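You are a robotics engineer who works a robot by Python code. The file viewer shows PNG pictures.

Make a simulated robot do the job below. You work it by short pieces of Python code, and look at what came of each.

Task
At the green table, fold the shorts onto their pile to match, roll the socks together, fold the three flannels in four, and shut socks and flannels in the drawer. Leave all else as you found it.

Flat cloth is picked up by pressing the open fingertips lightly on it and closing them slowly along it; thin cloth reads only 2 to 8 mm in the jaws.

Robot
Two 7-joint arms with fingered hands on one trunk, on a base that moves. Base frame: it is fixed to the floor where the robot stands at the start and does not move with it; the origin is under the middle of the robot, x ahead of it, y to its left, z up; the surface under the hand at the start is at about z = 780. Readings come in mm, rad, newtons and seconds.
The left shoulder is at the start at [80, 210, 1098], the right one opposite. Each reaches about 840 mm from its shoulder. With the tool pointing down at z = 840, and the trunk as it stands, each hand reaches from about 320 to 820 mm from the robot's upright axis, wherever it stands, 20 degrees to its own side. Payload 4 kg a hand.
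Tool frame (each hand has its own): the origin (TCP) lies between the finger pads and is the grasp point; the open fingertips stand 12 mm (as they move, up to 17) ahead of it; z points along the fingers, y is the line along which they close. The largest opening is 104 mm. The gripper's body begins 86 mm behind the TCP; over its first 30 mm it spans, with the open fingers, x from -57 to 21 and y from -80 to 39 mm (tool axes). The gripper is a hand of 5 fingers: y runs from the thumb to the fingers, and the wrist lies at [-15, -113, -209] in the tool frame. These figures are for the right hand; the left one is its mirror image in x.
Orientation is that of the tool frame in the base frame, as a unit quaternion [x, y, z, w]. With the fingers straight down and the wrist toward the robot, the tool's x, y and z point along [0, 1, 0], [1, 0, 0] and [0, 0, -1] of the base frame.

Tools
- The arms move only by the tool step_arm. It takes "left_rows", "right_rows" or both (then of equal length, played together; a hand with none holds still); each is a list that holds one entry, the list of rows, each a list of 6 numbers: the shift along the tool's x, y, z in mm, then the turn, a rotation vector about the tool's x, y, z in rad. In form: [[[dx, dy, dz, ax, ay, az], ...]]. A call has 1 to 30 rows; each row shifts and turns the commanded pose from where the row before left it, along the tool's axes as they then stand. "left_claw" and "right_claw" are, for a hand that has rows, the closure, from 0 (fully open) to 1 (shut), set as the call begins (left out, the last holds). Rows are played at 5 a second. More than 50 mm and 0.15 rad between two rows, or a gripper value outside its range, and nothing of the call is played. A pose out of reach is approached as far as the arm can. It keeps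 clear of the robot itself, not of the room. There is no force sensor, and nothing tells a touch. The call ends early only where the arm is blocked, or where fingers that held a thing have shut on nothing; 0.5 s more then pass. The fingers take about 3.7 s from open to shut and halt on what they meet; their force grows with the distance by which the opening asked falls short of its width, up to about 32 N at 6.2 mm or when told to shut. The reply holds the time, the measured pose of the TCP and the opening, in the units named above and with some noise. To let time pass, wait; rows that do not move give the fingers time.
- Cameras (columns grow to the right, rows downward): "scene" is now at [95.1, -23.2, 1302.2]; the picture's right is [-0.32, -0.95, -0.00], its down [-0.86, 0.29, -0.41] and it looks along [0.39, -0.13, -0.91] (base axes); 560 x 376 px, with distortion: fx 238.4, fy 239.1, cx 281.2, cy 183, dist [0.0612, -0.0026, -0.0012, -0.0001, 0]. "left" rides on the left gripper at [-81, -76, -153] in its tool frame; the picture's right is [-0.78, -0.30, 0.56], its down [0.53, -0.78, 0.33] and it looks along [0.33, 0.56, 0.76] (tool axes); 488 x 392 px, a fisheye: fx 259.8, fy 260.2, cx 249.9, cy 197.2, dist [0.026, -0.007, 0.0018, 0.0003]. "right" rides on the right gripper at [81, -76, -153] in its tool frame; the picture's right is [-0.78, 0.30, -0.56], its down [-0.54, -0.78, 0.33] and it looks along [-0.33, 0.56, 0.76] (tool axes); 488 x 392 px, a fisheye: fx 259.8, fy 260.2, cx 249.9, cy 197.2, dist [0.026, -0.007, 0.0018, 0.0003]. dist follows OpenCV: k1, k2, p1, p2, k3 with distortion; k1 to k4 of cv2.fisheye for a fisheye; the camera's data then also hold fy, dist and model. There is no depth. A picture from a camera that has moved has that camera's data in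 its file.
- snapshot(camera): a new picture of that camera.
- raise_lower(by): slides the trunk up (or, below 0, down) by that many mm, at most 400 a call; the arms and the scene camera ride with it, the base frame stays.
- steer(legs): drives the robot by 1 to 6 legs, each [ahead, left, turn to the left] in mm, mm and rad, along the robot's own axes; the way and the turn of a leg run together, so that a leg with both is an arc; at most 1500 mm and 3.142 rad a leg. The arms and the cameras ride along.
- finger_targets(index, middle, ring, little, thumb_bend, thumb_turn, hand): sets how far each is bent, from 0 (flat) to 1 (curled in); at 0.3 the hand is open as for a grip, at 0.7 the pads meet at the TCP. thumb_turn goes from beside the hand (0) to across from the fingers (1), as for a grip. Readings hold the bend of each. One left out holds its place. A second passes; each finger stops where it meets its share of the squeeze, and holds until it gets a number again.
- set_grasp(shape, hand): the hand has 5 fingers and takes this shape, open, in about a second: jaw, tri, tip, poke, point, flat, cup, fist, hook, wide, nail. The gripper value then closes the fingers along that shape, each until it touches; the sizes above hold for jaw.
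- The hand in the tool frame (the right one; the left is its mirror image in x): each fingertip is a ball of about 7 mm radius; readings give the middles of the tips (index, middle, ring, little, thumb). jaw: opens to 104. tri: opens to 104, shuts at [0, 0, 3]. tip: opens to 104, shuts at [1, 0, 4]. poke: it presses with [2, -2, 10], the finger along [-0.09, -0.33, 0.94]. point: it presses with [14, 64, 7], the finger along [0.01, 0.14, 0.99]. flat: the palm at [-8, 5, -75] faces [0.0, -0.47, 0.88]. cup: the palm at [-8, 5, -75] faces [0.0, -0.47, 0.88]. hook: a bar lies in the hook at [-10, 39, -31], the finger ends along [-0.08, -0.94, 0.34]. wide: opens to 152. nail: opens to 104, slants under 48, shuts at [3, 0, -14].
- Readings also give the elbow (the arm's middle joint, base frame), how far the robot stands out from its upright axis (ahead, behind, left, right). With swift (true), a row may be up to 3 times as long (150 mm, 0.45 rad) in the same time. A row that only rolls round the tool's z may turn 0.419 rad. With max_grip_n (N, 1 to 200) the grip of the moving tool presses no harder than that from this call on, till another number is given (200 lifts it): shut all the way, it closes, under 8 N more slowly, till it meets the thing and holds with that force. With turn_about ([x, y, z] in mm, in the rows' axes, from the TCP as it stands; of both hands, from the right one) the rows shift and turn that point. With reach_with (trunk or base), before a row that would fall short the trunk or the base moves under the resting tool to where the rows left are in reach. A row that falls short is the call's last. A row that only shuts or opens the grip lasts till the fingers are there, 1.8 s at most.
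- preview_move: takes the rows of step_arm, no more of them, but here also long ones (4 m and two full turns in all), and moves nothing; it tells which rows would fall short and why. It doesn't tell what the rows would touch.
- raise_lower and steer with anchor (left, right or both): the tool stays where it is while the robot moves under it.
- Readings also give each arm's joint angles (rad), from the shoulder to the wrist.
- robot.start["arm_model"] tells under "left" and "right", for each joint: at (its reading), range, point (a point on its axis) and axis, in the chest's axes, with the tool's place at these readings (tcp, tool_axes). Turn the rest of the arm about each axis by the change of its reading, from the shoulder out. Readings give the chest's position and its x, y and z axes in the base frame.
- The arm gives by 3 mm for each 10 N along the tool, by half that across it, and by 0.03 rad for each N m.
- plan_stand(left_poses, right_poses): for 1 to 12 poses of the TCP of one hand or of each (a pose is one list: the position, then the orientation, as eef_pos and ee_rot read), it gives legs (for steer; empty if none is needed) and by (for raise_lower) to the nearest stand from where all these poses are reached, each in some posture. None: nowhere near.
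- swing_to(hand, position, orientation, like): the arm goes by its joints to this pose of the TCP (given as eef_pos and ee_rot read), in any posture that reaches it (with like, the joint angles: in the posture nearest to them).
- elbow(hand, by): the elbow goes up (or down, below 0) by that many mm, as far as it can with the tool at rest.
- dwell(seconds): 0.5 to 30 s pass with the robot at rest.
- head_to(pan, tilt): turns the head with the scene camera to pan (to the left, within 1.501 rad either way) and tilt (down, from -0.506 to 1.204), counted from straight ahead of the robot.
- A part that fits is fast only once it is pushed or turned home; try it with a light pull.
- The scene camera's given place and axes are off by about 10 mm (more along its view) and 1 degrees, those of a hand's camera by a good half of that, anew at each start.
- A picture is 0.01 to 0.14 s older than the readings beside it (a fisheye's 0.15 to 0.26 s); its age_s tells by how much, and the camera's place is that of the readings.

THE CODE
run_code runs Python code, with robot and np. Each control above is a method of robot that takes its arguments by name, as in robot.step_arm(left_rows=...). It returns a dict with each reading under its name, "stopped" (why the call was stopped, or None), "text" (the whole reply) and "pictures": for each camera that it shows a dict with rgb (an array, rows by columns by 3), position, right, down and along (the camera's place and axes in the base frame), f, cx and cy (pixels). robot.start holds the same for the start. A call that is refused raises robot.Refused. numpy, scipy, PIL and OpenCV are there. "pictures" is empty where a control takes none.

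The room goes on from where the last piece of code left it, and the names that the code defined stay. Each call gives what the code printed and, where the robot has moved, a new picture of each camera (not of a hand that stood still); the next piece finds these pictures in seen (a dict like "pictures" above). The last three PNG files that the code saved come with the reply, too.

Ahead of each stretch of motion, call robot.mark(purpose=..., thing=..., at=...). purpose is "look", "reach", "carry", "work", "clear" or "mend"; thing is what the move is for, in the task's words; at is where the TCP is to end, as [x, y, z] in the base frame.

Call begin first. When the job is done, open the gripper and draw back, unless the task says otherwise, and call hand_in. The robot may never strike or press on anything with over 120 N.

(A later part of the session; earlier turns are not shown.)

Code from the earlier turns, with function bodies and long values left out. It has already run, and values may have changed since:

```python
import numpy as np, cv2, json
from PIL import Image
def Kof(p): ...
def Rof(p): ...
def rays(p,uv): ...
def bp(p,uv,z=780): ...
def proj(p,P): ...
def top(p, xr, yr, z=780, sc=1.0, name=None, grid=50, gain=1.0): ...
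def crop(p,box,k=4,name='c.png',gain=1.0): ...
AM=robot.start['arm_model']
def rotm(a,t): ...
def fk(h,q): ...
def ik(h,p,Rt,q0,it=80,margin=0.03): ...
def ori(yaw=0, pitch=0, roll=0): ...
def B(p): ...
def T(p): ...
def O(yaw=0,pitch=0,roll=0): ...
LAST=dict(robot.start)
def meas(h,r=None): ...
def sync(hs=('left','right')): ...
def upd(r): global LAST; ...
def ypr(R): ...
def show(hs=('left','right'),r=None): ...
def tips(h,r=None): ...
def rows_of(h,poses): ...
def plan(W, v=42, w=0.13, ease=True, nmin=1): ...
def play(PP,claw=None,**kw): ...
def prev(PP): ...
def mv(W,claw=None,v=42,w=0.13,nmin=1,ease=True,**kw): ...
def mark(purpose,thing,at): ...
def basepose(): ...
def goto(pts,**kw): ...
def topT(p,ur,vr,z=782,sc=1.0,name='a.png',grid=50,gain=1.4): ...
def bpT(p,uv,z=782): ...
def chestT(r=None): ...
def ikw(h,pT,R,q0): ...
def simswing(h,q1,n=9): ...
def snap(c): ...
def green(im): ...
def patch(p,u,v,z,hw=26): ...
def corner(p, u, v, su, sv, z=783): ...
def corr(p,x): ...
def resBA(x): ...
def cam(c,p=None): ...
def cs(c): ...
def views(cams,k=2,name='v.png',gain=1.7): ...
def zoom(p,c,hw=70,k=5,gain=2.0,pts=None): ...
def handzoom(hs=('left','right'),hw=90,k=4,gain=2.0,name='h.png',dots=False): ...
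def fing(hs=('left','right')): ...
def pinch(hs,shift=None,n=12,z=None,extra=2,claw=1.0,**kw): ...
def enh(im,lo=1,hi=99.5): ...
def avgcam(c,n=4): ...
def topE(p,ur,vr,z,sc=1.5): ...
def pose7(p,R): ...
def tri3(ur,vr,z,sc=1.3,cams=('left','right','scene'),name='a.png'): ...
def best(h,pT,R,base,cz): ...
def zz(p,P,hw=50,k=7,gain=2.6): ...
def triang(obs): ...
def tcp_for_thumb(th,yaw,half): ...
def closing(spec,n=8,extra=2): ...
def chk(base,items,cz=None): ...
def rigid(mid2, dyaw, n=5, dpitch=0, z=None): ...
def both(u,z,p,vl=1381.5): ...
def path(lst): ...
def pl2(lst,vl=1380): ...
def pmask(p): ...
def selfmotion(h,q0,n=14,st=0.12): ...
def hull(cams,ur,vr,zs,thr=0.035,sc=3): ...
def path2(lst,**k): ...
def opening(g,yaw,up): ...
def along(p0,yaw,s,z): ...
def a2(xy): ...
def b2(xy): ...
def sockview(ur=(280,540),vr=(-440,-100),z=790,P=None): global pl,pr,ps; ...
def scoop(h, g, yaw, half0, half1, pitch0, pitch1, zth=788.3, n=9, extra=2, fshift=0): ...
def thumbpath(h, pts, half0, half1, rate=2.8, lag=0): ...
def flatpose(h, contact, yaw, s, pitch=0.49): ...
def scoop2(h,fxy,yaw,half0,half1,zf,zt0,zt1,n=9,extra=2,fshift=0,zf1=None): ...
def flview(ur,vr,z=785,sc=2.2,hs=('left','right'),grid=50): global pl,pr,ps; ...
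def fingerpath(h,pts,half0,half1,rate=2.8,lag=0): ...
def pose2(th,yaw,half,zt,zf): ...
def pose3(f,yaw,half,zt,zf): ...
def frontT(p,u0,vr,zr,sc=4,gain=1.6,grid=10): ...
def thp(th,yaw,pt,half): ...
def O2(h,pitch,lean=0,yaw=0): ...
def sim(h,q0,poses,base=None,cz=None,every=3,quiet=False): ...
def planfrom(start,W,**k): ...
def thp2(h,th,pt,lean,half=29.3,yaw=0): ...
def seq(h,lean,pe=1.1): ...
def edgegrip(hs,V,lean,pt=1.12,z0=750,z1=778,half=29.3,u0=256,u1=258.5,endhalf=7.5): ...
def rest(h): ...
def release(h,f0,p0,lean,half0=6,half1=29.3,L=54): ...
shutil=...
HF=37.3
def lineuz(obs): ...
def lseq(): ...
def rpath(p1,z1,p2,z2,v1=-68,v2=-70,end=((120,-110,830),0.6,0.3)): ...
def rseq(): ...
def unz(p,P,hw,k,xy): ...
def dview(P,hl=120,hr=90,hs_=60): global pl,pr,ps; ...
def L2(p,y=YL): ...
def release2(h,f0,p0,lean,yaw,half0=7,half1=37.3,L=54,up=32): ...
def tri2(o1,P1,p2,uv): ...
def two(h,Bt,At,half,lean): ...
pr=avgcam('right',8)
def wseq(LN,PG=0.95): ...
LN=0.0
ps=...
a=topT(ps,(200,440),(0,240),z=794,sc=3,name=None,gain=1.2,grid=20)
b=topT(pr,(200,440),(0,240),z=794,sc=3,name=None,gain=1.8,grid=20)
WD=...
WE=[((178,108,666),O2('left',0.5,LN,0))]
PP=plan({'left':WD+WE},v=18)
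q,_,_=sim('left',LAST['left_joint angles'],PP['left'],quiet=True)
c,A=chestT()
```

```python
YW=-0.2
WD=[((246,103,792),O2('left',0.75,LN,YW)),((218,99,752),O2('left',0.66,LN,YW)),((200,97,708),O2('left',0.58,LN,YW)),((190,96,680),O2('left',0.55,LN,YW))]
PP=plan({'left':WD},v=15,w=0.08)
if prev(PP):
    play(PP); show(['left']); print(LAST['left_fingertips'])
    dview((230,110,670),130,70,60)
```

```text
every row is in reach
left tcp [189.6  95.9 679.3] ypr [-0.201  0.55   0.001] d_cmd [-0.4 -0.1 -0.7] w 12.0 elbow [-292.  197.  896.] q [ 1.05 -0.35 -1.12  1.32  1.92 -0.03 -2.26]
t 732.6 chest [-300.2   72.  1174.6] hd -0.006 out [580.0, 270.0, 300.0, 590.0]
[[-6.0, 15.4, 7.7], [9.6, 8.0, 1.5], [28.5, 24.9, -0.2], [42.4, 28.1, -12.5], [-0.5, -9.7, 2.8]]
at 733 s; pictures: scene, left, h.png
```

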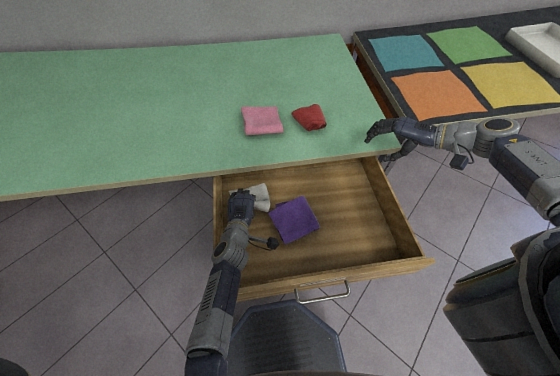

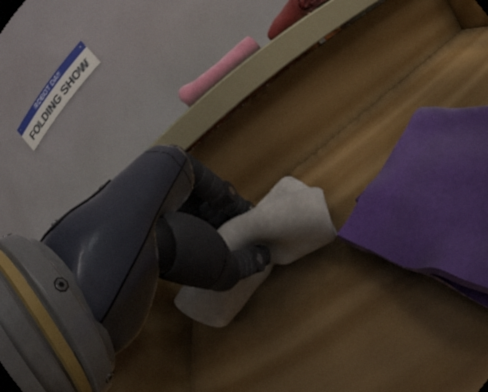

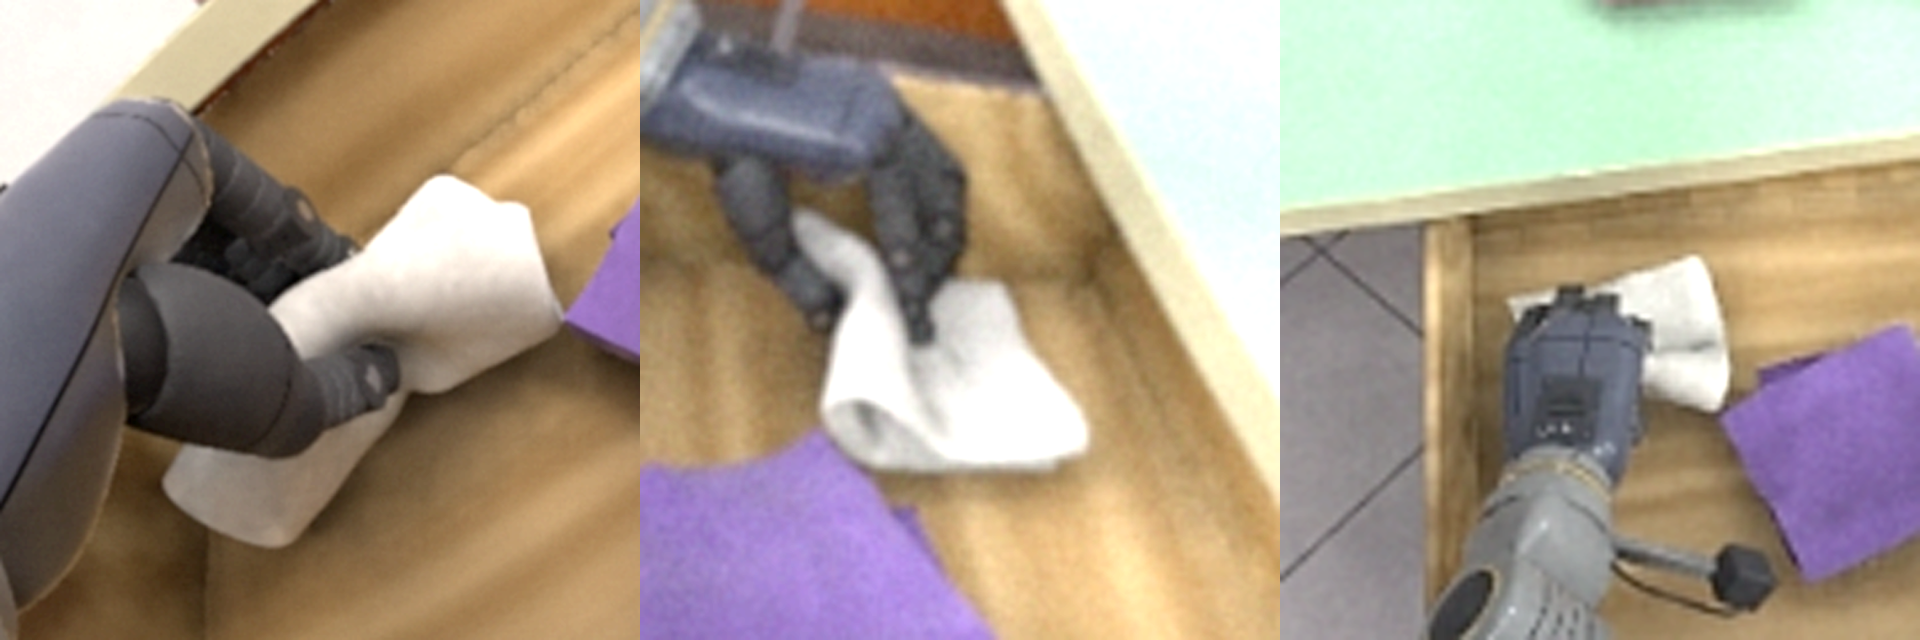

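```python
def release_t(h,t0,p0,lean,yaw,half0=9.7,half1=37.3,L=52,up=36,dp=0.025):
    du=np.array([0,0,2,6,12,19,27,35,42,48,52,54])*L/54; dz=np.array([0,0,0,0,0,0,0,1,4,10,20,32])*up/32; out=[]; d=np.array([np.cos(yaw),np.sin(yaw),0])
    for i,(a,b) in enumerate(zip(du,dz)):
        hf=min(half1,half0+2.8*max(0,i+0.5)); R=O2(h,p0-dp*max(0,i-3),lean,yaw)
        out.append((B(np.array(t0)-a*d+[0,0,b])-R@np.array([0,-hf,2.8]),R))
    return out
PP=plan({'left':[((182,99,666),O2('left',0.56,LN,YW))]},v=7)
t0=T(PP['left'][-1][0]+PP['left'][-1][1]@np.array([0,-9.7,2.8])); print(t0)
PR={'left':release_t('left',t0,0.56,LN,YW,L=56,up=40)}
c,A=chestT(); q=LAST['left_joint angles']
for pz in (PP['left']+PR['left'])[1::2]:
    q,_,_=sim('left',q,[pz],quiet=True); pts=np.array([T(A@x+c) for x in fk('left',q)[2]]); a,b=pts[4][[0,2]],pts[5][[0,2]]; s=np.clip((np.array([-66,748])-a)@(b-a)/((b-a)@(b-a)),0,1)
    print(np.round(T(pz[0])),np.round(pts[5]),round(np.linalg.norm(a+s*(b-a)-[-66,748])))
if prev({'left':PP['left']+PR['left']}):
    play(PP); mark('clear','white flannel',T(PR['left'][-1][0]))
    play(PR,{'left':1-60/104}); show(['left']); dview((205,105,660),130,70,60)
```

```text
[175.4031197  100.33725384 658.47517957]
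[186.  98. 673.] [-14. 153. 791.] 61
[182.  99. 666.] [-18. 155. 783.] 53
[185.  98. 668.] [-15. 154. 785.] 56
[184.  99. 671.] [-16. 154. 788.] 58
[176. 100. 673.] [-18. 155. 800.] 66
[166. 102. 676.] [-22. 156. 813.] 76
[158. 104. 688.] [-23. 156. 835.] 95
[154. 105. 714.] [-20. 156. 870.] 127
every row is in reach
left tcp [154.1 104.9 713.1] ypr [-0.198  0.361 -0.002] d_cmd [ 0.3  0.2 -1.1] w 59.3 elbow [-296.  277.  884.] q [ 0.26 -0.2  -0.67  1.61  2.62  0.49 -2.66]
t 737.5 chest [-300.1   72.2 1174.6] hd -0.006 out [580.0, 270.0, 290.0, 590.0]
at 737 s; pictures: scene, left, h.png
```

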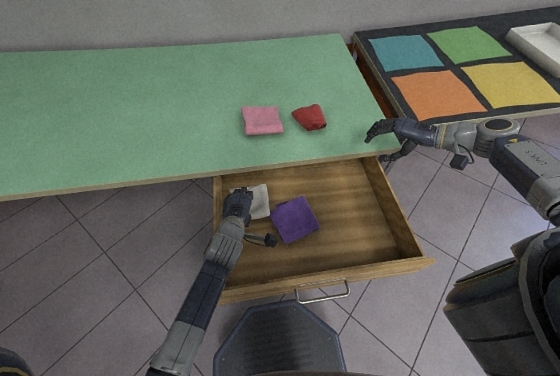

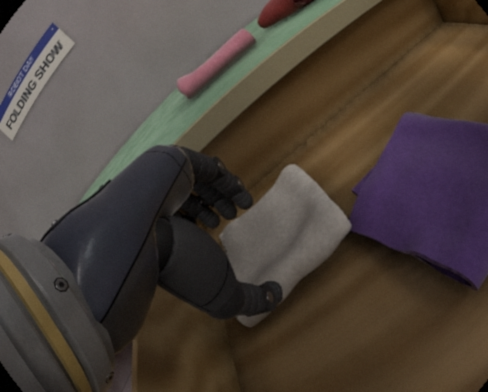

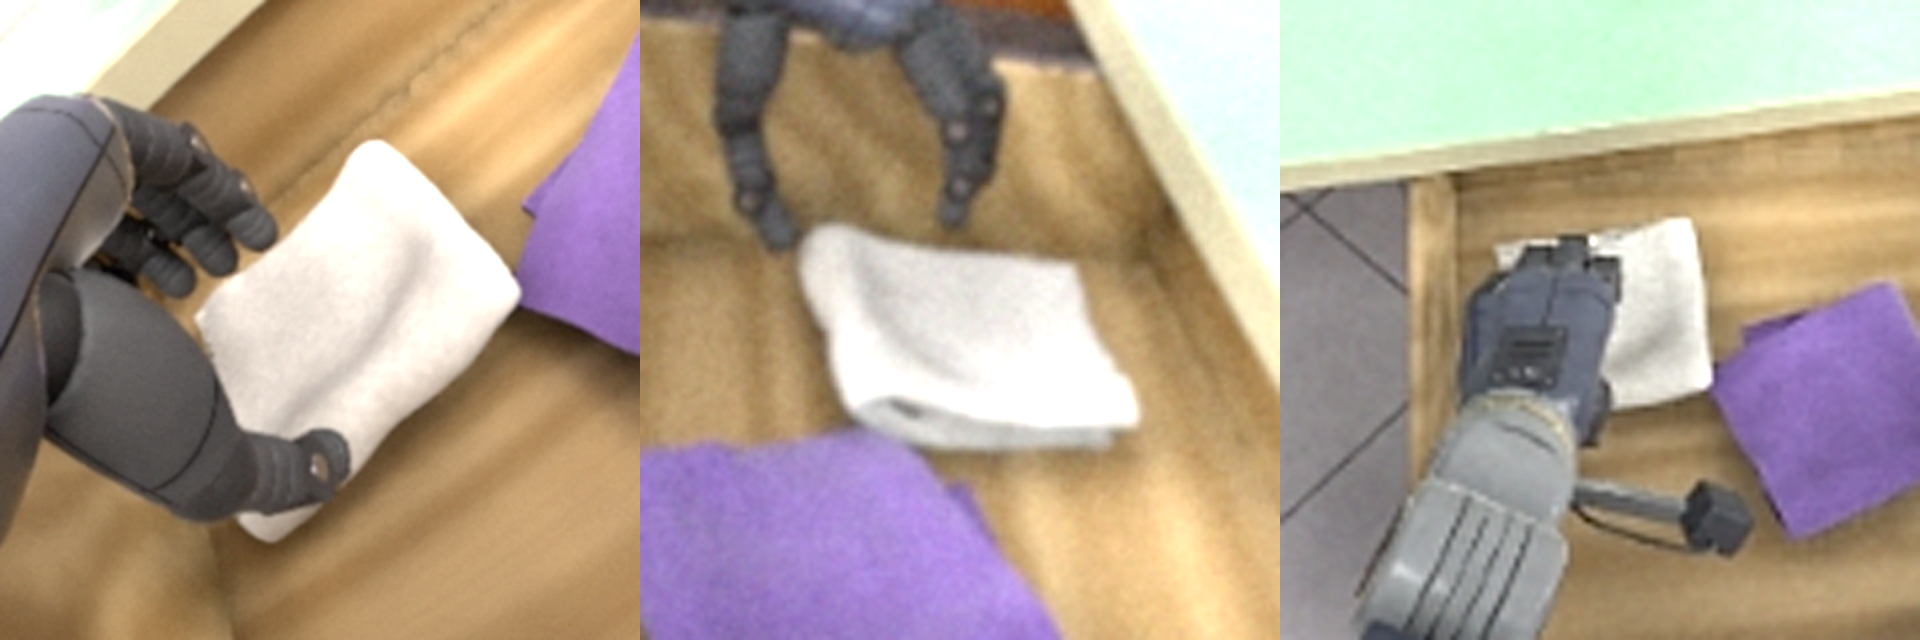

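```python
YP=-1.3
def pseq(pre):
    return pre+[thp2('left',(116,-54,690),0.45,0,HF,YP),thp2('left',(116,-54,661.5),0.45,0,HF,YP),thp2('left',(51,-229,661.5),0.45,0,HF,YP),thp2('left',(55,-200,700),0.5,0,HF,YP),thp2('left',(70,-115,690),0.65,0,HF,YP),thp2('left',(70,-150,650),0.7,0,22,YP),((65,-200,745),O(YP,0.5)),((90,-180,668),O(YP,0.6))]
for pre in ([((150,70,740),O(-0.5,0.35))],[((150,90,745),O(-0.2,0.0)),((145,20,735),O(-0.8,0.1))],[((150,90,745),O(-0.1,0.5,0.0))]):
    PP=plan({'left':pseq(pre)},v=30,w=0.12); print(sim('left',LAST['left_joint angles'],PP['left'],every=4)[1:]); prev(PP)
```

```text
left 3 [148.  54. 740.] [-1.84 -0.33  1.01  1.65  2.83  0.51 -2.51] el [-209.  390.  894.] e 17.6 m 0.03
   left 7 [130. -56. 726.] [-1.84 -0.12  0.98  1.45  2.83  0.2  -2.85] el [-224.  332.  878.] e 62.2 m 0.03
   left 11 [ 116. -108.  680.] [-1.26  0.46  1.18  1.    0.77 -0.93 -1.66] el [-200.  156.  903.] e 0.0 m 0.61
   left 15 [  75. -218.  680.] [-1.35  0.62  1.14  0.79  0.71 -0.65 -1.65] el [-203.  116.  925.] e 0.0 m 0.51
   left 19 [  66. -211.  720.] [-1.49  0.55  1.18  1.    0.79 -0.71 -1.58] el [-228.  133.  914.] e 0.0 m 0.38
   left 23 [  75. -158.  673.] [-1.38  0.44  1.26  0.83  1.23 -0.86 -2.08] el [-216.  158.  901.] e 0.1 m 0.49
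   left 27 [  70. -197.  731.] [-1.5   0.5   1.15  1.08  0.8  -0.74 -1.52] el [-230.  146.  907.] e 0.2 m 0.37
   left 30 [  90. -180.  668.] [-1.27  0.52  1.16  0.75  1.07 -0.77 -1.99] el [-196.  141.  911.] e 0.0 m 0.6
(np.float64(0.03), np.float64(91.5))
left hand would fall short: row 3, 4, 5, 6, 7, 8, 9, 10, 11, 12, 13, 14, 15, 16, 17, 18, 19, 20, 21, 22, 23, 24, 25, 26, 27, 28, 29, 30 (row 3: joint 1, 5 at its end (1 is at the shoulder); short by 3.0 mm and 0.035 rad; another posture of the arm reaches the last pose; with reach_with the robot looks for a place from which the rows are in reach)
   left 3 [150.  88. 745.] [-1.47  0.21  1.07  1.65  2.83  1.11 -2.97] el [-233.  228.  879.] e 4.6 m 0.03
   left 7 [146.  35. 738.] [-0.59  0.1  -0.1   1.59  2.83  0.93 -2.97] el [-213.  280.  874.] e 52.8 m 0.03
   left 11 [131. -55. 725.] [ 0.06  1.3  -2.38  1.35  2.47  0.35 -0.79] el [  71.  312. 1108.] e 0.2 m 0.19
   left 15 [ 116. -109.  680.] [ 0.14  0.58 -1.45  1.    1.88 -0.28 -1.38] el [-63. 325. 922.] e 0.0 m 0.97
   left 19 [  75. -219.  680.] [-0.36  0.67 -1.31  0.79  1.96 -0.07 -1.25] el [-43. 236. 937.] e 0.2 m 0.75
   left 23 [  66. -210.  720.] [-0.17  0.73 -1.57  1.    1.95  0.05 -1.12] el [-22. 267. 950.] e 0.2 m 0.92
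   left 27 [  75. -159.  672.] [-0.27  0.33 -0.76  0.83  2.33 -0.46 -2.22] el [-138.  274.  886.] e 0.2 m 0.53
   left 31 [  70. -197.  731.] [-0.09  0.76 -1.65  1.08  2.09  0.07 -1.22] el [-12. 283. 958.] e 0.1 m 0.77
   left 34 [  90. -180.  668.] [-0.41  0.42 -0.69  0.75  2.17 -0.38 -2.03] el [-116.  251.  895.] e 0.0 m 0.69
(np.float64(0.03), np.float64(63.3))
left hand would fall short: row 4, 5, 6, 7, 8, 9, 10, 11, 12, 13, 14, 15, 16, 17, 18, 19, 20, 21, 22, 23, 24, 25, 26, 27, 28, 29, 30 (row 4: joint 5, 7 at its end (1 is at the shoulder); short by 7.0 mm and 0.105 rad; another posture of the arm reaches the last pose; with reach_with the robot looks for a place from which the rows are in reach)
   left 3 [144.  59. 744.] [ 0.19 -0.22 -0.7   1.64  2.51  0.38 -2.61] el [-303.  281.  885.] e 0.2 m 0.35
   left 7 [132. -30. 734.] [-1.84 -0.13  1.01  1.5   2.83  0.29 -2.75] el [-224.  334.  878.] e 21.7 m 0.03
   left 11 [125. -85. 711.] [-1.84 -0.1   0.95  1.36  2.83  0.05 -2.93] el [-226.  327.  877.] e 88.9 m 0.03
   left 15 [  97. -160.  680.] [-1.33  0.53  1.17  0.93  0.74 -0.8  -1.64] el [-205.  139.  911.] e 0.0 m 0.54
   left 19 [  60. -256.  690.] [-1.37  0.68  1.13  0.71  0.7  -0.57 -1.66] el [-204.  101.  936.] e 0.3 m 0.49
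   left 23 [  75. -155.  717.] [-1.52  0.4   1.24  1.11  1.02 -0.82 -1.7 ] el [-235.  170.  896.] e 0.0 m 0.35
   left 27 [  69. -187.  707.] [-1.49  0.47  1.2   0.99  1.   -0.74 -1.75] el [-229.  153.  904.] e 0.1 m 0.38
   left 31 [  86. -184.  682.] [-1.33  0.51  1.16  0.83  1.03 -0.76 -1.89] el [-206.  142.  910.] e 0.0 m 0.54
   left 32 [  90. -180.  668.] [-1.27  0.53  1.16  0.75  1.07 -0.78 -1.99] el [-196.  140.  911.] e 0.0 m 0.6
(np.float64(0.03), np.float64(88.9))
left hand would fall short: row 6, 7, 8, 9, 10, 11, 12, 13, 14, 15, 16, 17, 18, 19, 20, 21, 22, 23, 24, 25, 26, 27, 28, 29, 30 (row 6: joint 1, 5 at its end (1 is at the shoulder); short by 6.0 mm and 0.035 rad; another posture of the arm reaches the last pose; with reach_with the robot looks for a place from which the rows are in reach)
at 737 s; pictures: scene
```

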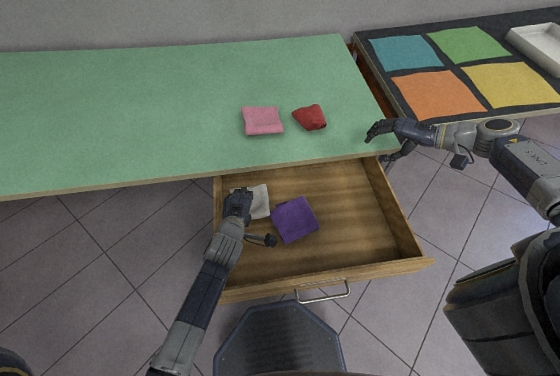

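```python
show()
pl=avgcam('left'); pr=avgcam('right'); ps=avgcam('scene')
Image.fromarray(cv2.resize(ps['rgb'],None,fx=2.5,fy=2.5,interpolation=cv2.INTER_CUBIC)).save('s.png')
topT(ps,(-130,560),(-380,300),z=655,sc=1.6,name='a.png',grid=50,gain=1.6)
Image.fromarray(np.hstack([cv2.resize(p['rgb'],None,fx=2,fy=2,interpolation=cv2.INTER_CUBIC) for p in (pl,pr)])).save('h.png')
print(pre)
```

```text
left tcp [154.1 104.9 713.1] ypr [-0.198  0.361 -0.002] d_cmd [ 0.3  0.2 -1.1] w 59.3 elbow [-296.  277.  884.] q [ 0.26 -0.2  -0.67  1.61  2.62  0.49 -2.66]
right tcp [ 215.2 -289.   859.7] ypr [0.748 0.497 0.173] d_cmd [ 0.2  1.  -0.3] w 58.5 elbow [-184. -410. 1057.] q [-1.79 -1.16  1.49  1.07 -0.67  1.07  1.66]
t 737.5 chest [-300.1   72.2 1174.6] hd -0.006 out [580.0, 270.0, 290.0, 590.0]
[((150, 90, 745), array([[ 0.18325843,  0.8627205 ,  0.47130636],
       [ 0.98306477, -0.16082441, -0.08785877],
       [ 0.        ,  0.47942554, -0.87758256]]))]
at 737 s; pictures: s.png, a.png, h.png
```

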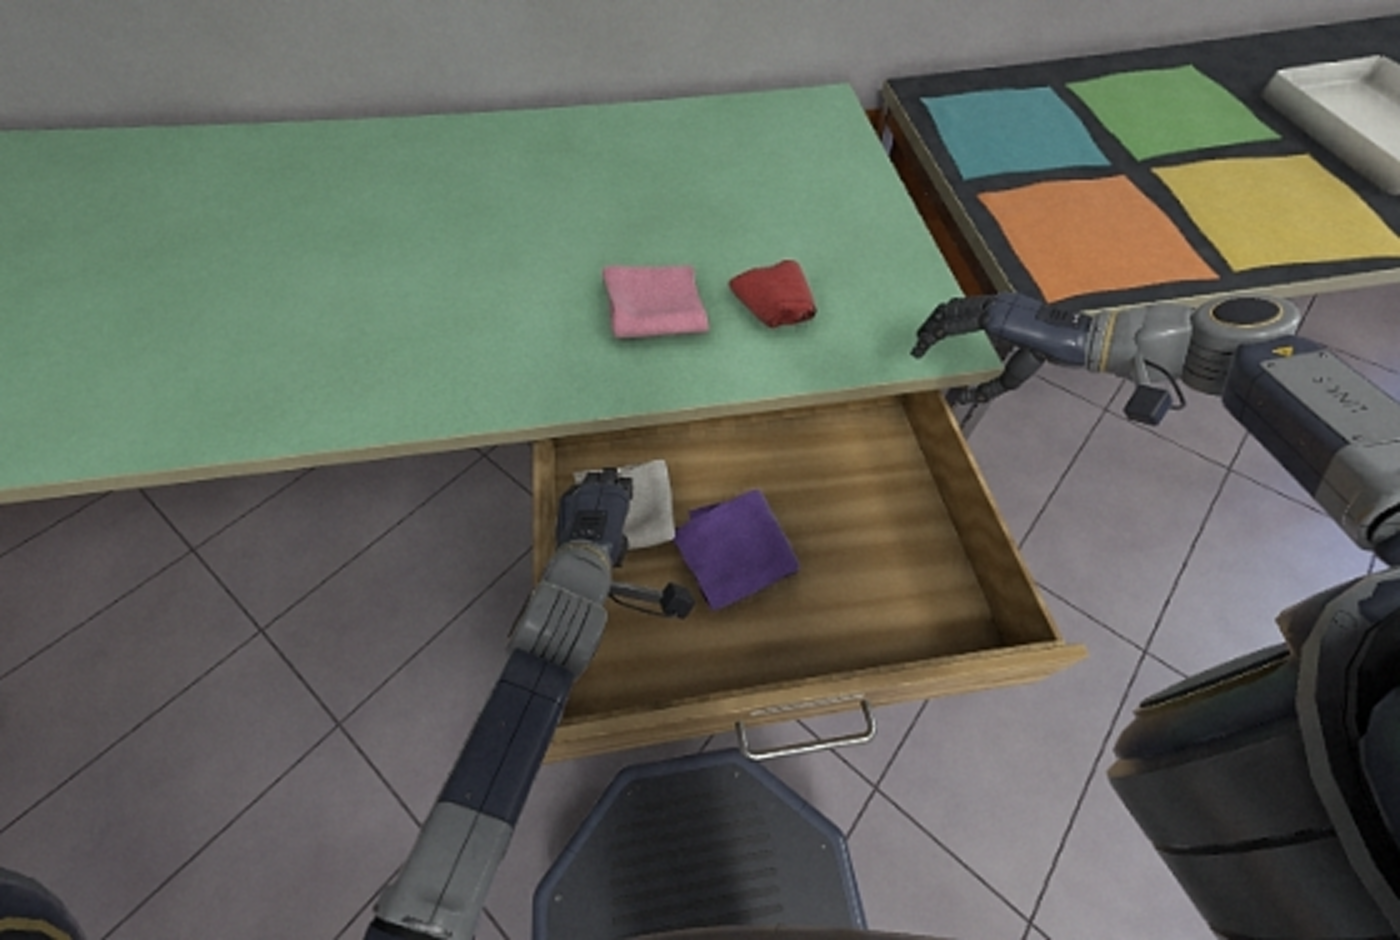

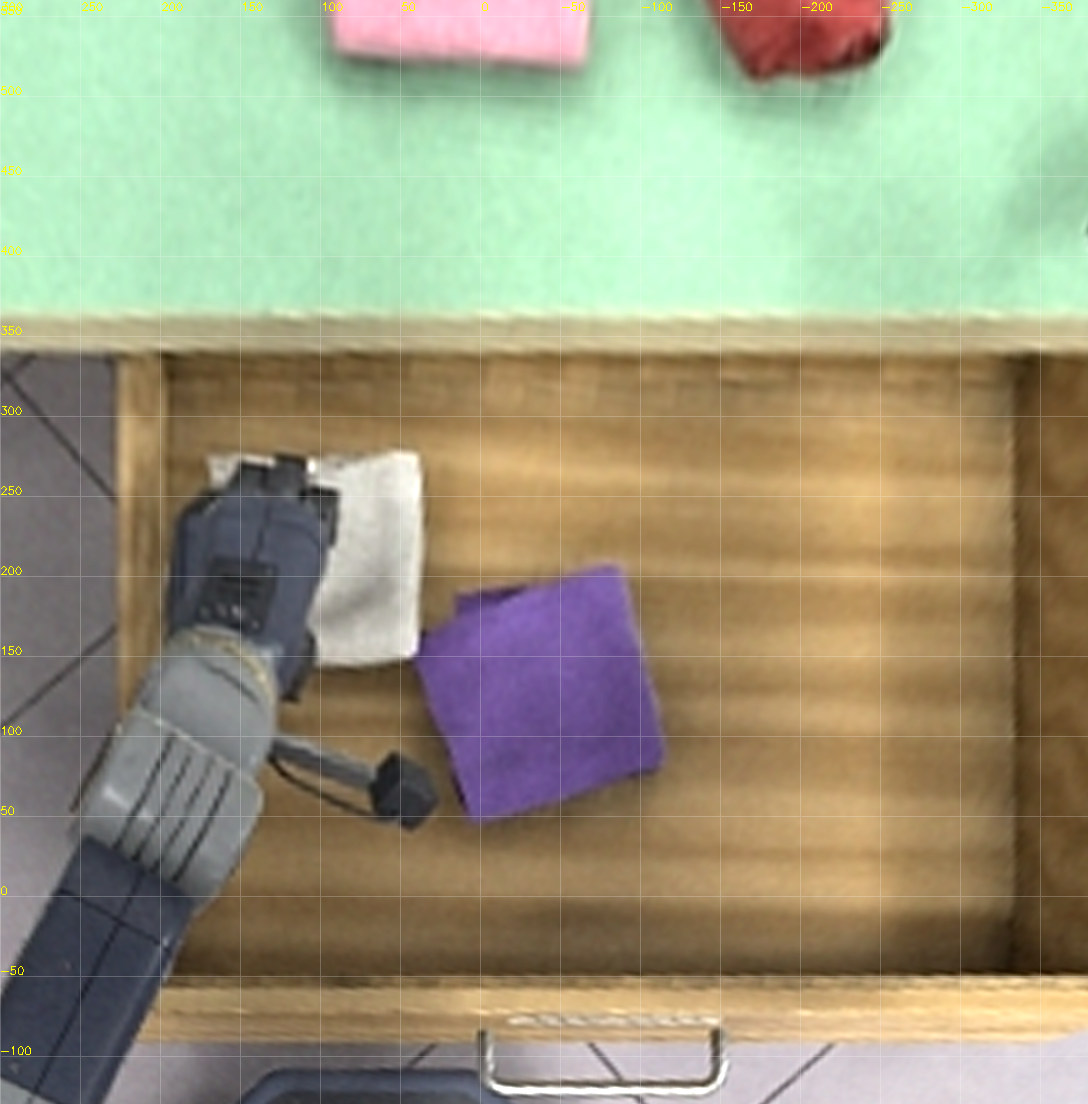

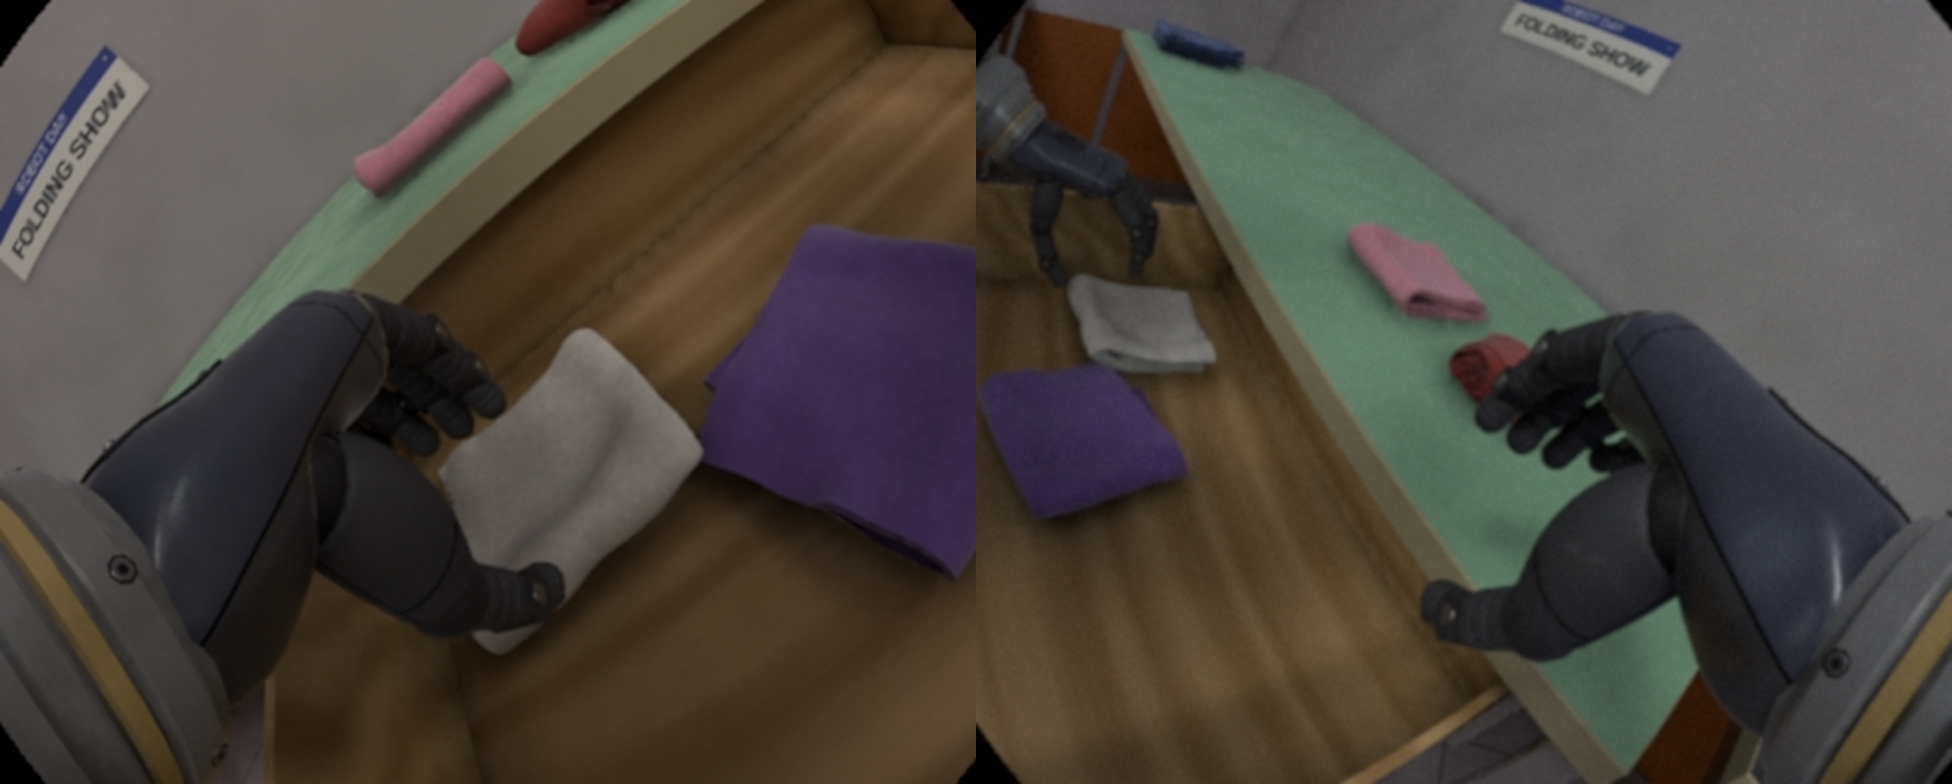

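```python
dview((125,-35,655),hl=130,hr=80,hs_=55)
topT(pl,(10,240),(-140,70),z=657,sc=4,name='a.png',grid=25,gain=2.6)
print(YP,HF)
print(np.round(np.array(AM['left']['range']),2).tolist())
q0=np.array(LAST['left_joint angles'])
for pre_ in ([((140,80,770),O(0.0,0.7)),((120,20,770),O(-0.2,0.9)),((110,-40,750),O(-0.8,0.8))],
             [((150,90,760),O(0.2,0.5)),((130,40,790),O(0.1,0.9)),((110,-30,770),O(-0.7,0.9))],
             [((150,90,760),O(-0.3,0.2)),((130,40,790),O(-0.6,0.1)),((110,-30,770),O(-1.0,0.2))]):
    PP=plan({'left':pseq(pre_)})
    print(len(PP['left']),sim('left',q0,PP['left'],every=6))
```

```text
-1.3 37.3
[[-1.87, 1.87], [-1.15, 2.16], [-2.57, 2.57], [0.03, 2.57], [-2.86, 2.86], [-2.01, 2.01], [-3.0, 3.0]]
   left 5 [120.  21. 770.] [ 0.12 -0.26 -0.87  1.41  0.98  0.67 -1.07] el [-311.  288.  888.] e 0.1 m 0.89
   left 11 [113. -53. 744.] [-1.71 -0.12  0.96  1.4  -1.3   0.17  1.34] el [-230.  333.  878.] e 0.2 m 0.16
   left 17 [ 102. -146.  680.] [-1.29  0.49  1.11  0.95 -2.36  0.82  1.52] el [-203.  151.  905.] e 0.0 m 0.5
   left 23 [  74. -161.  718.] [-1.49  0.39  1.16  1.1  -2.12  0.78  1.48] el [-231.  175.  895.] e 0.1 m 0.38
   left 29 [  85. -186.  687.] [-1.32  0.49  1.08  0.86 -2.08  0.73  1.31] el [-206.  151.  905.] e 0.1 m 0.54
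   left 30 [  90. -180.  668.] [-1.25  0.51  1.09  0.75 -2.02  0.76  1.17] el [-195.  147.  908.] e 0.0 m 0.62
31 (array([-1.24858261,  0.50513476,  1.08627567,  0.74828171, -2.02357517,
        0.75542349,  1.16672223]), np.float64(0.16), np.float64(0.2))
   left 5 [137.  59. 784.] [ 0.35 -0.11 -1.3   1.47  1.59  1.08 -1.5 ] el [-262.  289.  877.] e 0.2 m 0.92
   left 11 [111. -16. 776.] [-0.27 -0.22 -0.46  1.47  0.61  0.35 -0.67] el [-298.  314.  886.] e 0.0 m 0.93
   left 17 [123. -82. 728.] [-1.41  0.3   1.17  1.26 -2.22  0.85  1.65] el [-226.  200.  886.] e 0.1 m 0.46
   left 23 [  63. -251.  680.] [-1.33  0.66  1.05  0.68 -2.4   0.55  1.5 ] el [-196.  107.  932.] e 0.1 m 0.46
   left 29 [  69. -184.  699.] [-1.44  0.44  1.11  0.96 -2.04  0.72  1.35] el [-223.  163.  899.] e 0.0 m 0.43
   left 33 [  90. -180.  668.] [-1.24  0.5   1.07  0.75 -2.02  0.75  1.17] el [-195.  149.  907.] e 0.0 m 0.62
34 (array([-1.24472776,  0.50164522,  1.07283245,  0.74829418, -2.01533638,
        0.75186505,  1.16923268]), np.float64(0.17), np.float64(0.3))
   left 5 [118.   9. 785.] [ 1.84 -0.05 -2.54  1.76  2.83  0.98 -2.97] el [-232.  281.  874.] e 64.5 m 0.03
   left 11 [ 119. -101.  680.] [ 0.18  0.67 -1.62  1.01  2.21 -0.21 -1.56] el [-41. 336. 939.] e 0.1 m 0.65
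   left 17 [  67. -205.  720.] [-0.15  0.68 -1.51  1.02  2.22  0.01 -1.47] el [-33. 274. 940.] e 0.3 m 0.65
   left 23 [  74. -194.  719.] [-0.11  0.61 -1.41  1.02  2.04 -0.06 -1.41] el [-50. 283. 927.] e 0.2 m 0.82
   left 25 [  90. -180.  668.] [-0.39  0.43 -0.73  0.75  2.21 -0.37 -2.04] el [-113.  253.  896.] e 0.1 m 0.65
26 (array([-0.38915606,  0.43006787, -0.72688491,  0.7487112 ,  2.21063384,
       -0.37237558, -2.04066779]), np.float64(0.03), np.float64(93.6))
at 737 s; pictures: h.png, a.png
```

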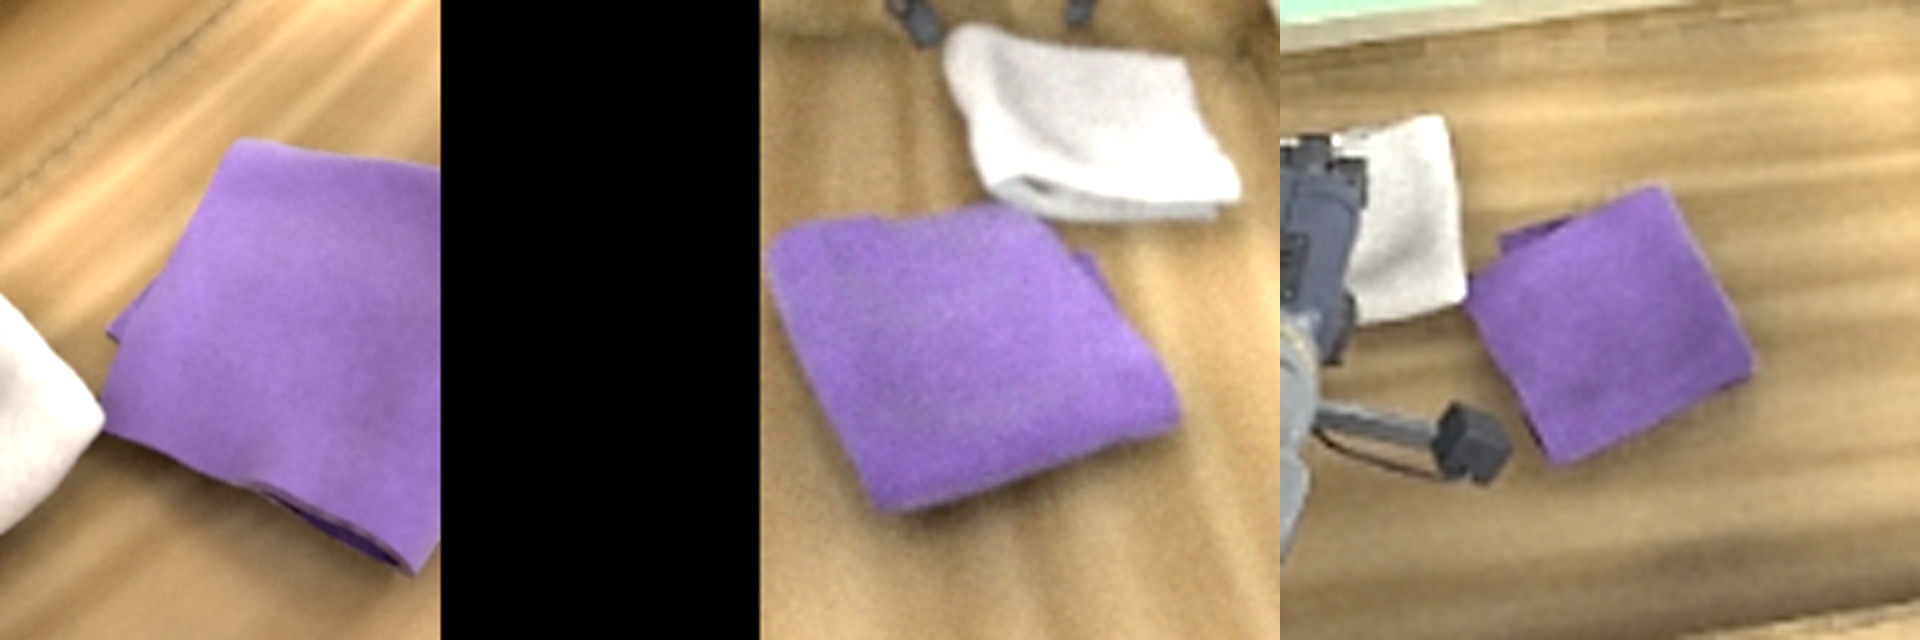

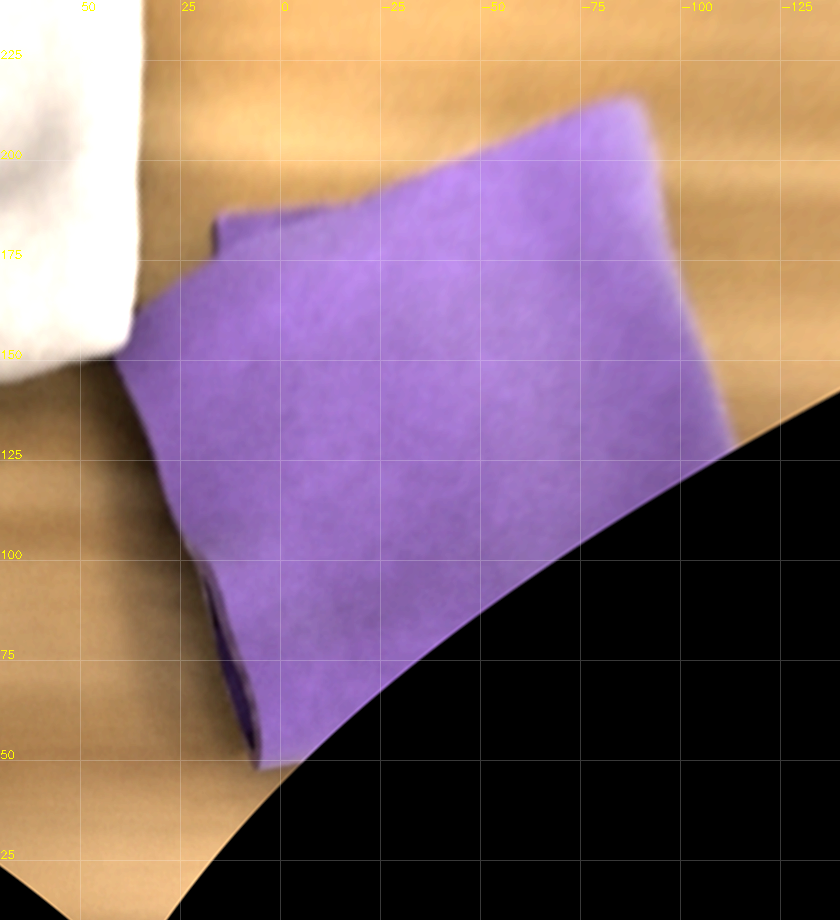

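```python
c_,A_=chestT()
def ikT(h,pose,q0):
    q,e,pts=ik(h,A_.T@(B(pose[0])-c_),A_.T@pose[1],q0,it=200); return q,e,np.array([T(A_@p+c_) for p in pts])
def fkT(h,q):
    p,R,pts,_=fk(h,q); return T(A_@p+c_),A_@R,np.array([T(A_@x+c_) for x in pts])
def rimclr(pts):
    # distance of forearm axis (elbow-wrist) from drawer rims
    S=np.linspace(pts[3],pts[5],30)
    rim=np.r_[np.linspace([-75,-350,748],[-75,215,748],60),np.linspace([-75,205,745],[268,205,745],40),np.linspace([-75,-342,745],[268,-342,745],40),np.linspace([268,-450,780],[268,450,780],90)]
    return np.min(np.linalg.norm(S[:,None]-rim[None],axis=2))
pose=thp2('left',(116,-54,720),0.45,0,HF,YP)
q,e,pts=ikT('left',pose,[0.18,0.67,-1.62,1.01,2.21,-0.21,-1.56]); print(np.round(q,2),e)
for sg,L in selfmotion('left',q,n=16,st=0.25).items():
    for l in L: print(sg,l,round(rimclr(fkT('left',l[1])[2])))
```

```text
[ 0.29  0.92 -1.9   1.25  2.22 -0.08 -1.27] 0.012937955197494728
1 ([11.0, 367.0, 1002.0], [0.28, 0.94, -1.92, 1.25, 2.41, -0.07, -1.43], 0) 163
1 ([13.0, 367.0, 1006.0], [0.27, 0.95, -1.93, 1.25, 2.59, -0.06, -1.59], 0) 165
1 ([16.0, 366.0, 1008.0], [0.27, 0.96, -1.94, 1.25, 2.77, -0.06, -1.76], 0) 165
1 ([16.0, 366.0, 1009.0], [0.27, 0.96, -1.95, 1.25, 2.83, -0.05, -1.82], 0) 163
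1 ([16.0, 366.0, 1009.0], [0.27, 0.96, -1.95, 1.25, 2.83, -0.05, -1.82], 0) 163
1 ([16.0, 366.0, 1009.0], [0.27, 0.96, -1.95, 1.25, 2.83, -0.05, -1.82], 0) 163
1 ([16.0, 366.0, 1009.0], [0.27, 0.96, -1.95, 1.25, 2.83, -0.05, -1.82], 0) 163
1 ([16.0, 366.0, 1009.0], [0.27, 0.96, -1.95, 1.25, 2.83, -0.05, -1.82], 0) 163
1 ([16.0, 366.0, 1009.0], [0.27, 0.96, -1.95, 1.25, 2.83, -0.05, -1.82], 0) 163
1 ([16.0, 366.0, 1009.0], [0.27, 0.96, -1.95, 1.25, 2.83, -0.05, -1.82], 0) 163
1 ([16.0, 366.0, 1009.0], [0.27, 0.96, -1.95, 1.25, 2.83, -0.05, -1.82], 0) 163
1 ([16.0, 366.0, 1009.0], [0.27, 0.96, -1.95, 1.25, 2.83, -0.05, -1.82], 0) 163
1 ([16.0, 366.0, 1009.0], [0.27, 0.96, -1.95, 1.25, 2.83, -0.05, -1.82], 0) 163
1 ([16.0, 366.0, 1009.0], [0.27, 0.96, -1.95, 1.25, 2.83, -0.05, -1.82], 0) 163
1 ([16.0, 366.0, 1009.0], [0.27, 0.96, -1.95, 1.25, 2.83, -0.05, -1.82], 0) 163
1 ([16.0, 366.0, 1009.0], [0.27, 0.96, -1.95, 1.25, 2.83, -0.05, -1.82], 0) 163
-1 ([1.0, 369.0, 991.0], [0.3, 0.89, -1.87, 1.25, 2.03, -0.1, -1.11], 0) 160
-1 ([-9.0, 371.0, 981.0], [0.31, 0.85, -1.81, 1.25, 1.84, -0.15, -0.98], 0) 161
-1 ([-25.0, 370.0, 964.0], [0.33, 0.78, -1.73, 1.25, 1.66, -0.22, -0.91], 0) 157
-1 ([-49.0, 365.0, 942.0], [0.34, 0.68, -1.6, 1.25, 1.52, -0.32, -0.9], 0) 153
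-1 ([-75.0, 354.0, 922.0], [0.34, 0.58, -1.44, 1.25, 1.4, -0.42, -0.93], 0) 150
-1 ([-98.0, 340.0, 906.0], [0.29, 0.48, -1.27, 1.25, 1.31, -0.52, -0.98], 0) 145
-1 ([-118.0, 324.0, 895.0], [0.22, 0.4, -1.09, 1.25, 1.23, -0.6, -1.03], 0) 140
-1 ([-134.0, 308.0, 888.0], [0.12, 0.34, -0.89, 1.25, 1.17, -0.66, -1.07], 0) 137
-1 ([-145.0, 295.0, 884.0], [-0.01, 0.3, -0.7, 1.25, 1.12, -0.71, -1.11], 0) 134
-1 ([-155.0, 283.0, 881.0], [-0.14, 0.28, -0.5, 1.25, 1.08, -0.76, -1.14], 0) 133
-1 ([-163.0, 272.0, 880.0], [-0.29, 0.26, -0.31, 1.25, 1.04, -0.79, -1.17], 0) 131
-1 ([-169.0, 261.0, 879.0], [-0.43, 0.25, -0.11, 1.25, 1.01, -0.82, -1.2], 0) 131
-1 ([-175.0, 251.0, 879.0], [-0.58, 0.25, 0.08, 1.25, 0.97, -0.85, -1.22], 0) 131
-1 ([-181.0, 240.0, 880.0], [-0.73, 0.26, 0.28, 1.25, 0.94, -0.89, -1.25], 0) 132
-1 ([-187.0, 228.0, 881.0], [-0.87, 0.27, 0.47, 1.25, 0.9, -0.92, -1.28], 0) 131
-1 ([-193.0, 214.0, 883.0], [-1.01, 0.3, 0.67, 1.25, 0.86, -0.95, -1.32], 0) 134
at 737 s; pictures: none, as the robot has not moved
```

```python
q0=np.array(LAST['left_joint angles'])
up=((140,95,760),O(-0.3,0.36))
qa,_,_=sim('left',q0,plan({'left':[up]})['left'],every=3)
tgt=thp2('left',(116,-54,735),0.45,0,HF,YP)
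qb,e,pts=ikT('left',tgt,[0.12,0.34,-0.89,1.25,1.17,-0.66,-1.07]); print(np.round(qb,2),e)
for q_s in (q0,qa):
  for s in np.linspace(0,1,7):
    p,R,pts=fkT('left',q_s+(qb-q_s)*s); print(round(s,2),np.round(p),ypr(R),'thumb',np.round(T(B(p)+R@[0,-HF,3])),'fing',np.round(T(B(p)+R@[0,HF,3])),round(rimclr(pts)))
PP=planfrom({'left':tgt},{'left':pseq([])[1:]})
q=qb
for i,ps_ in enumerate(PP['left']):
    q,e,pts=ikT('left',(T(ps_[0]),ps_[1]),q)
    if i%2==0: print(i,np.round(T(ps_[0])),np.round(q,2),np.round(pts[3]),np.round(pts[5]),round(rimclr(pts)))
```

```text
left 2 [140.  95. 760.] [-0.01 -0.2  -0.46  1.79  2.83  0.62 -2.87] el [-296.  293.  884.] e 0.1 m 0.04
[ 0.13  0.35 -0.89  1.29  1.12 -0.69 -1.01] 0.0031469027800185775
0.0 [153. 106. 713.] [-0.197  0.362 -0.003] thumb [119. 112. 697.] fing [188.  99. 724.] 124
0.17 [198.  74. 763.] [-0.269  0.609 -0.012] thumb [170.  82. 739.] fing [229.  65. 782.] 124
0.33 [215.  25. 807.] [-0.44   0.796 -0.015] thumb [193.  35. 778.] fing [240.  13. 831.] 125
0.5 [205. -29. 830.] [-0.703  0.885  0.02 ] thumb [189. -15. 799.] fing [225. -46. 857.] 127
0.67 [178. -73. 826.] [-0.986  0.849  0.061] thumb [166. -55. 796.] fing [193. -96. 852.] 130
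0.83 [147. -95. 797.] [-1.195  0.696  0.05 ] thumb [137. -70. 771.] fing [ 158. -123.  819.] 136
1.0 [125. -85. 754.] [-1.3   0.45  0.  ] thumb [116. -54. 735.] fing [ 134. -119.  767.] 145
0.0 [140.  95. 760.] [-0.3   0.36  0.  ] thumb [108. 105. 744.] fing [174.  84. 770.] 161
0.17 [192.  69. 808.] [-0.291  0.625 -0.009] thumb [164.  77. 784.] fing [222.  60. 827.] 154
0.33 [214.  22. 854.] [-0.41   0.847 -0.022] thumb [194.  31. 824.] fing [239.  11. 880.] 147
0.5 [208. -34. 878.] [-0.672  0.966  0.023] thumb [193. -23. 845.] fing [226. -49. 907.] 142
0.67 [180. -83. 866.] [-0.993  0.935  0.092] thumb [170. -67. 835.] fing [ 194. -104.  895.] 139
0.83 [ 147. -105.  820.] [-1.213  0.752  0.077] thumb [139. -81. 793.] fing [ 158. -132.  844.] 140
1.0 [125. -85. 754.] [-1.3   0.45  0.  ] thumb [116. -54. 735.] fing [ 134. -119.  767.] 145
0 [125. -85. 733.] [ 0.11  0.34 -0.89  1.23  1.19 -0.65 -1.1 ] [-134.  308.  888.] [ 87. 105. 872.] 135
2 [ 117. -106.  680.] [-0.03  0.38 -0.88  1.01  1.43 -0.5  -1.33] [-122.  295.  891.] [ 80.  84. 819.] 109
4 [  88. -183.  680.] [-0.32  0.49 -0.9   0.88  1.46 -0.29 -1.17] [-93. 257. 904.] [ 51.   7. 819.] 125
6 [  60. -259.  680.] [-0.65  0.63 -0.84  0.64  1.61 -0.13 -1.16] [-80. 193. 925.] [ 23. -69. 819.] 120
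8 [  68. -202.  720.] [-0.21  0.5  -1.13  1.02  1.41 -0.17 -0.99] [-84. 271. 907.] [ 27.  -0. 840.] 132
10 [  77. -147.  698.] [-0.1   0.29 -0.88  1.    2.02 -0.42 -1.92] [-147.  291.  883.] [ 33.  68. 792.] 88
12 [  69. -185.  702.] [-0.2   0.41 -1.03  0.97  2.06 -0.23 -1.77] [-109.  278.  896.] [ 27.  23. 809.] 106
14 [  75. -194.  719.] [-0.14  0.54 -1.27  1.02  1.72 -0.13 -1.22] [-69. 281. 915.] [ 33.   9. 837.] 136
16 [  90. -180.  668.] [-0.41  0.42 -0.67  0.75  2.16 -0.38 -2.02] [-117.  250.  895.] [ 48.  28. 777.] 95
at 737 s; pictures: none, as the robot has not moved
```

```python
Wp=[]
for s in np.linspace(0,1,7)[1:]:
    p,R,pts=fkT('left',q0+(qb-q0)*s); k=np.sin(np.pi*s)
    Wp.append((p+np.array([-35,0,-12])*k,R))
Wp.append(thp2('left',(116,-54,685),0.45,0,HF,YP))
PP=plan({'left':Wp})
print(len(PP['left']),sim('left',q0,PP['left'],every=1))
prev(PP)
```

```text
left 0 [163.  99. 725.] [ 0.26 -0.19 -0.68  1.61  2.59  0.44 -2.64] el [-293.  277.  883.] e 0.0 m 0.27
   left 1 [175.  87. 743.] [ 0.29 -0.18 -0.71  1.59  2.5   0.33 -2.56] el [-291.  277.  882.] e 0.1 m 0.36
   left 2 [181.  68. 763.] [ 0.36 -0.2  -0.78  1.58  2.35  0.2  -2.45] el [-294.  271.  883.] e 0.1 m 0.52
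   left 3 [183.  44. 784.] [ 0.37 -0.18 -0.81  1.57  2.32  0.09 -2.43] el [-290.  272.  882.] e 0.2 m 0.54
   left 4 [184.  18. 800.] [ 0.41 -0.15 -0.88  1.54  2.31 -0.01 -2.42] el [-279.  275.  880.] e 0.1 m 0.55
   left 5 [178. -10. 814.] [ 0.06 -0.08 -0.61  1.53  2.22 -0.05 -2.27] el [-261.  293.  877.] e 0.3 m 0.64
   left 6 [168. -35. 818.] [-0.09 -0.04 -0.49  1.5   2.   -0.14 -2.05] el [-249.  295.  876.] e 0.2 m 0.86
   left 7 [156. -59. 817.] [-0.15  0.01 -0.45  1.47  1.7  -0.24 -1.75] el [-236.  294.  875.] e 0.2 m 1.09
   left 8 [145. -76. 815.] [-0.15  0.05 -0.46  1.45  1.53 -0.35 -1.58] el [-223.  292.  874.] e 0.1 m 1.11
   left 9 [135. -89. 804.] [-0.15  0.1  -0.47  1.43  1.35 -0.45 -1.4 ] el [-208.  290.  874.] e 0.1 m 1.14
   left 10 [129. -95. 790.] [-0.15  0.16 -0.47  1.38  1.27 -0.57 -1.31] el [-191.  288.  876.] e 0.1 m 1.18
   left 11 [126. -90. 775.] [-0.14  0.21 -0.48  1.36  1.12 -0.68 -1.17] el [-176.  286.  877.] e 0.1 m 1.2
   left 12 [125. -85. 757.] [-0.14  0.27 -0.5   1.31  1.04 -0.78 -1.09] el [-157.  283.  881.] e 0.0 m 1.23
   left 13 [125. -85. 724.] [-0.15  0.28 -0.5   1.2   1.12 -0.73 -1.2 ] el [-155.  282.  881.] e 0.0 m 1.16
   left 14 [125. -85. 704.] [-0.17  0.28 -0.5   1.12  1.2  -0.69 -1.29] el [-153.  281.  882.] e 0.0 m 1.09
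15 (array([-0.16500467,  0.28435942, -0.49703   ,  1.12043271,  1.19535661,
       -0.692368  , -1.29158107]), np.float64(0.27), np.float64(0.3))
every row is in reach
at 737 s; pictures: scene
```

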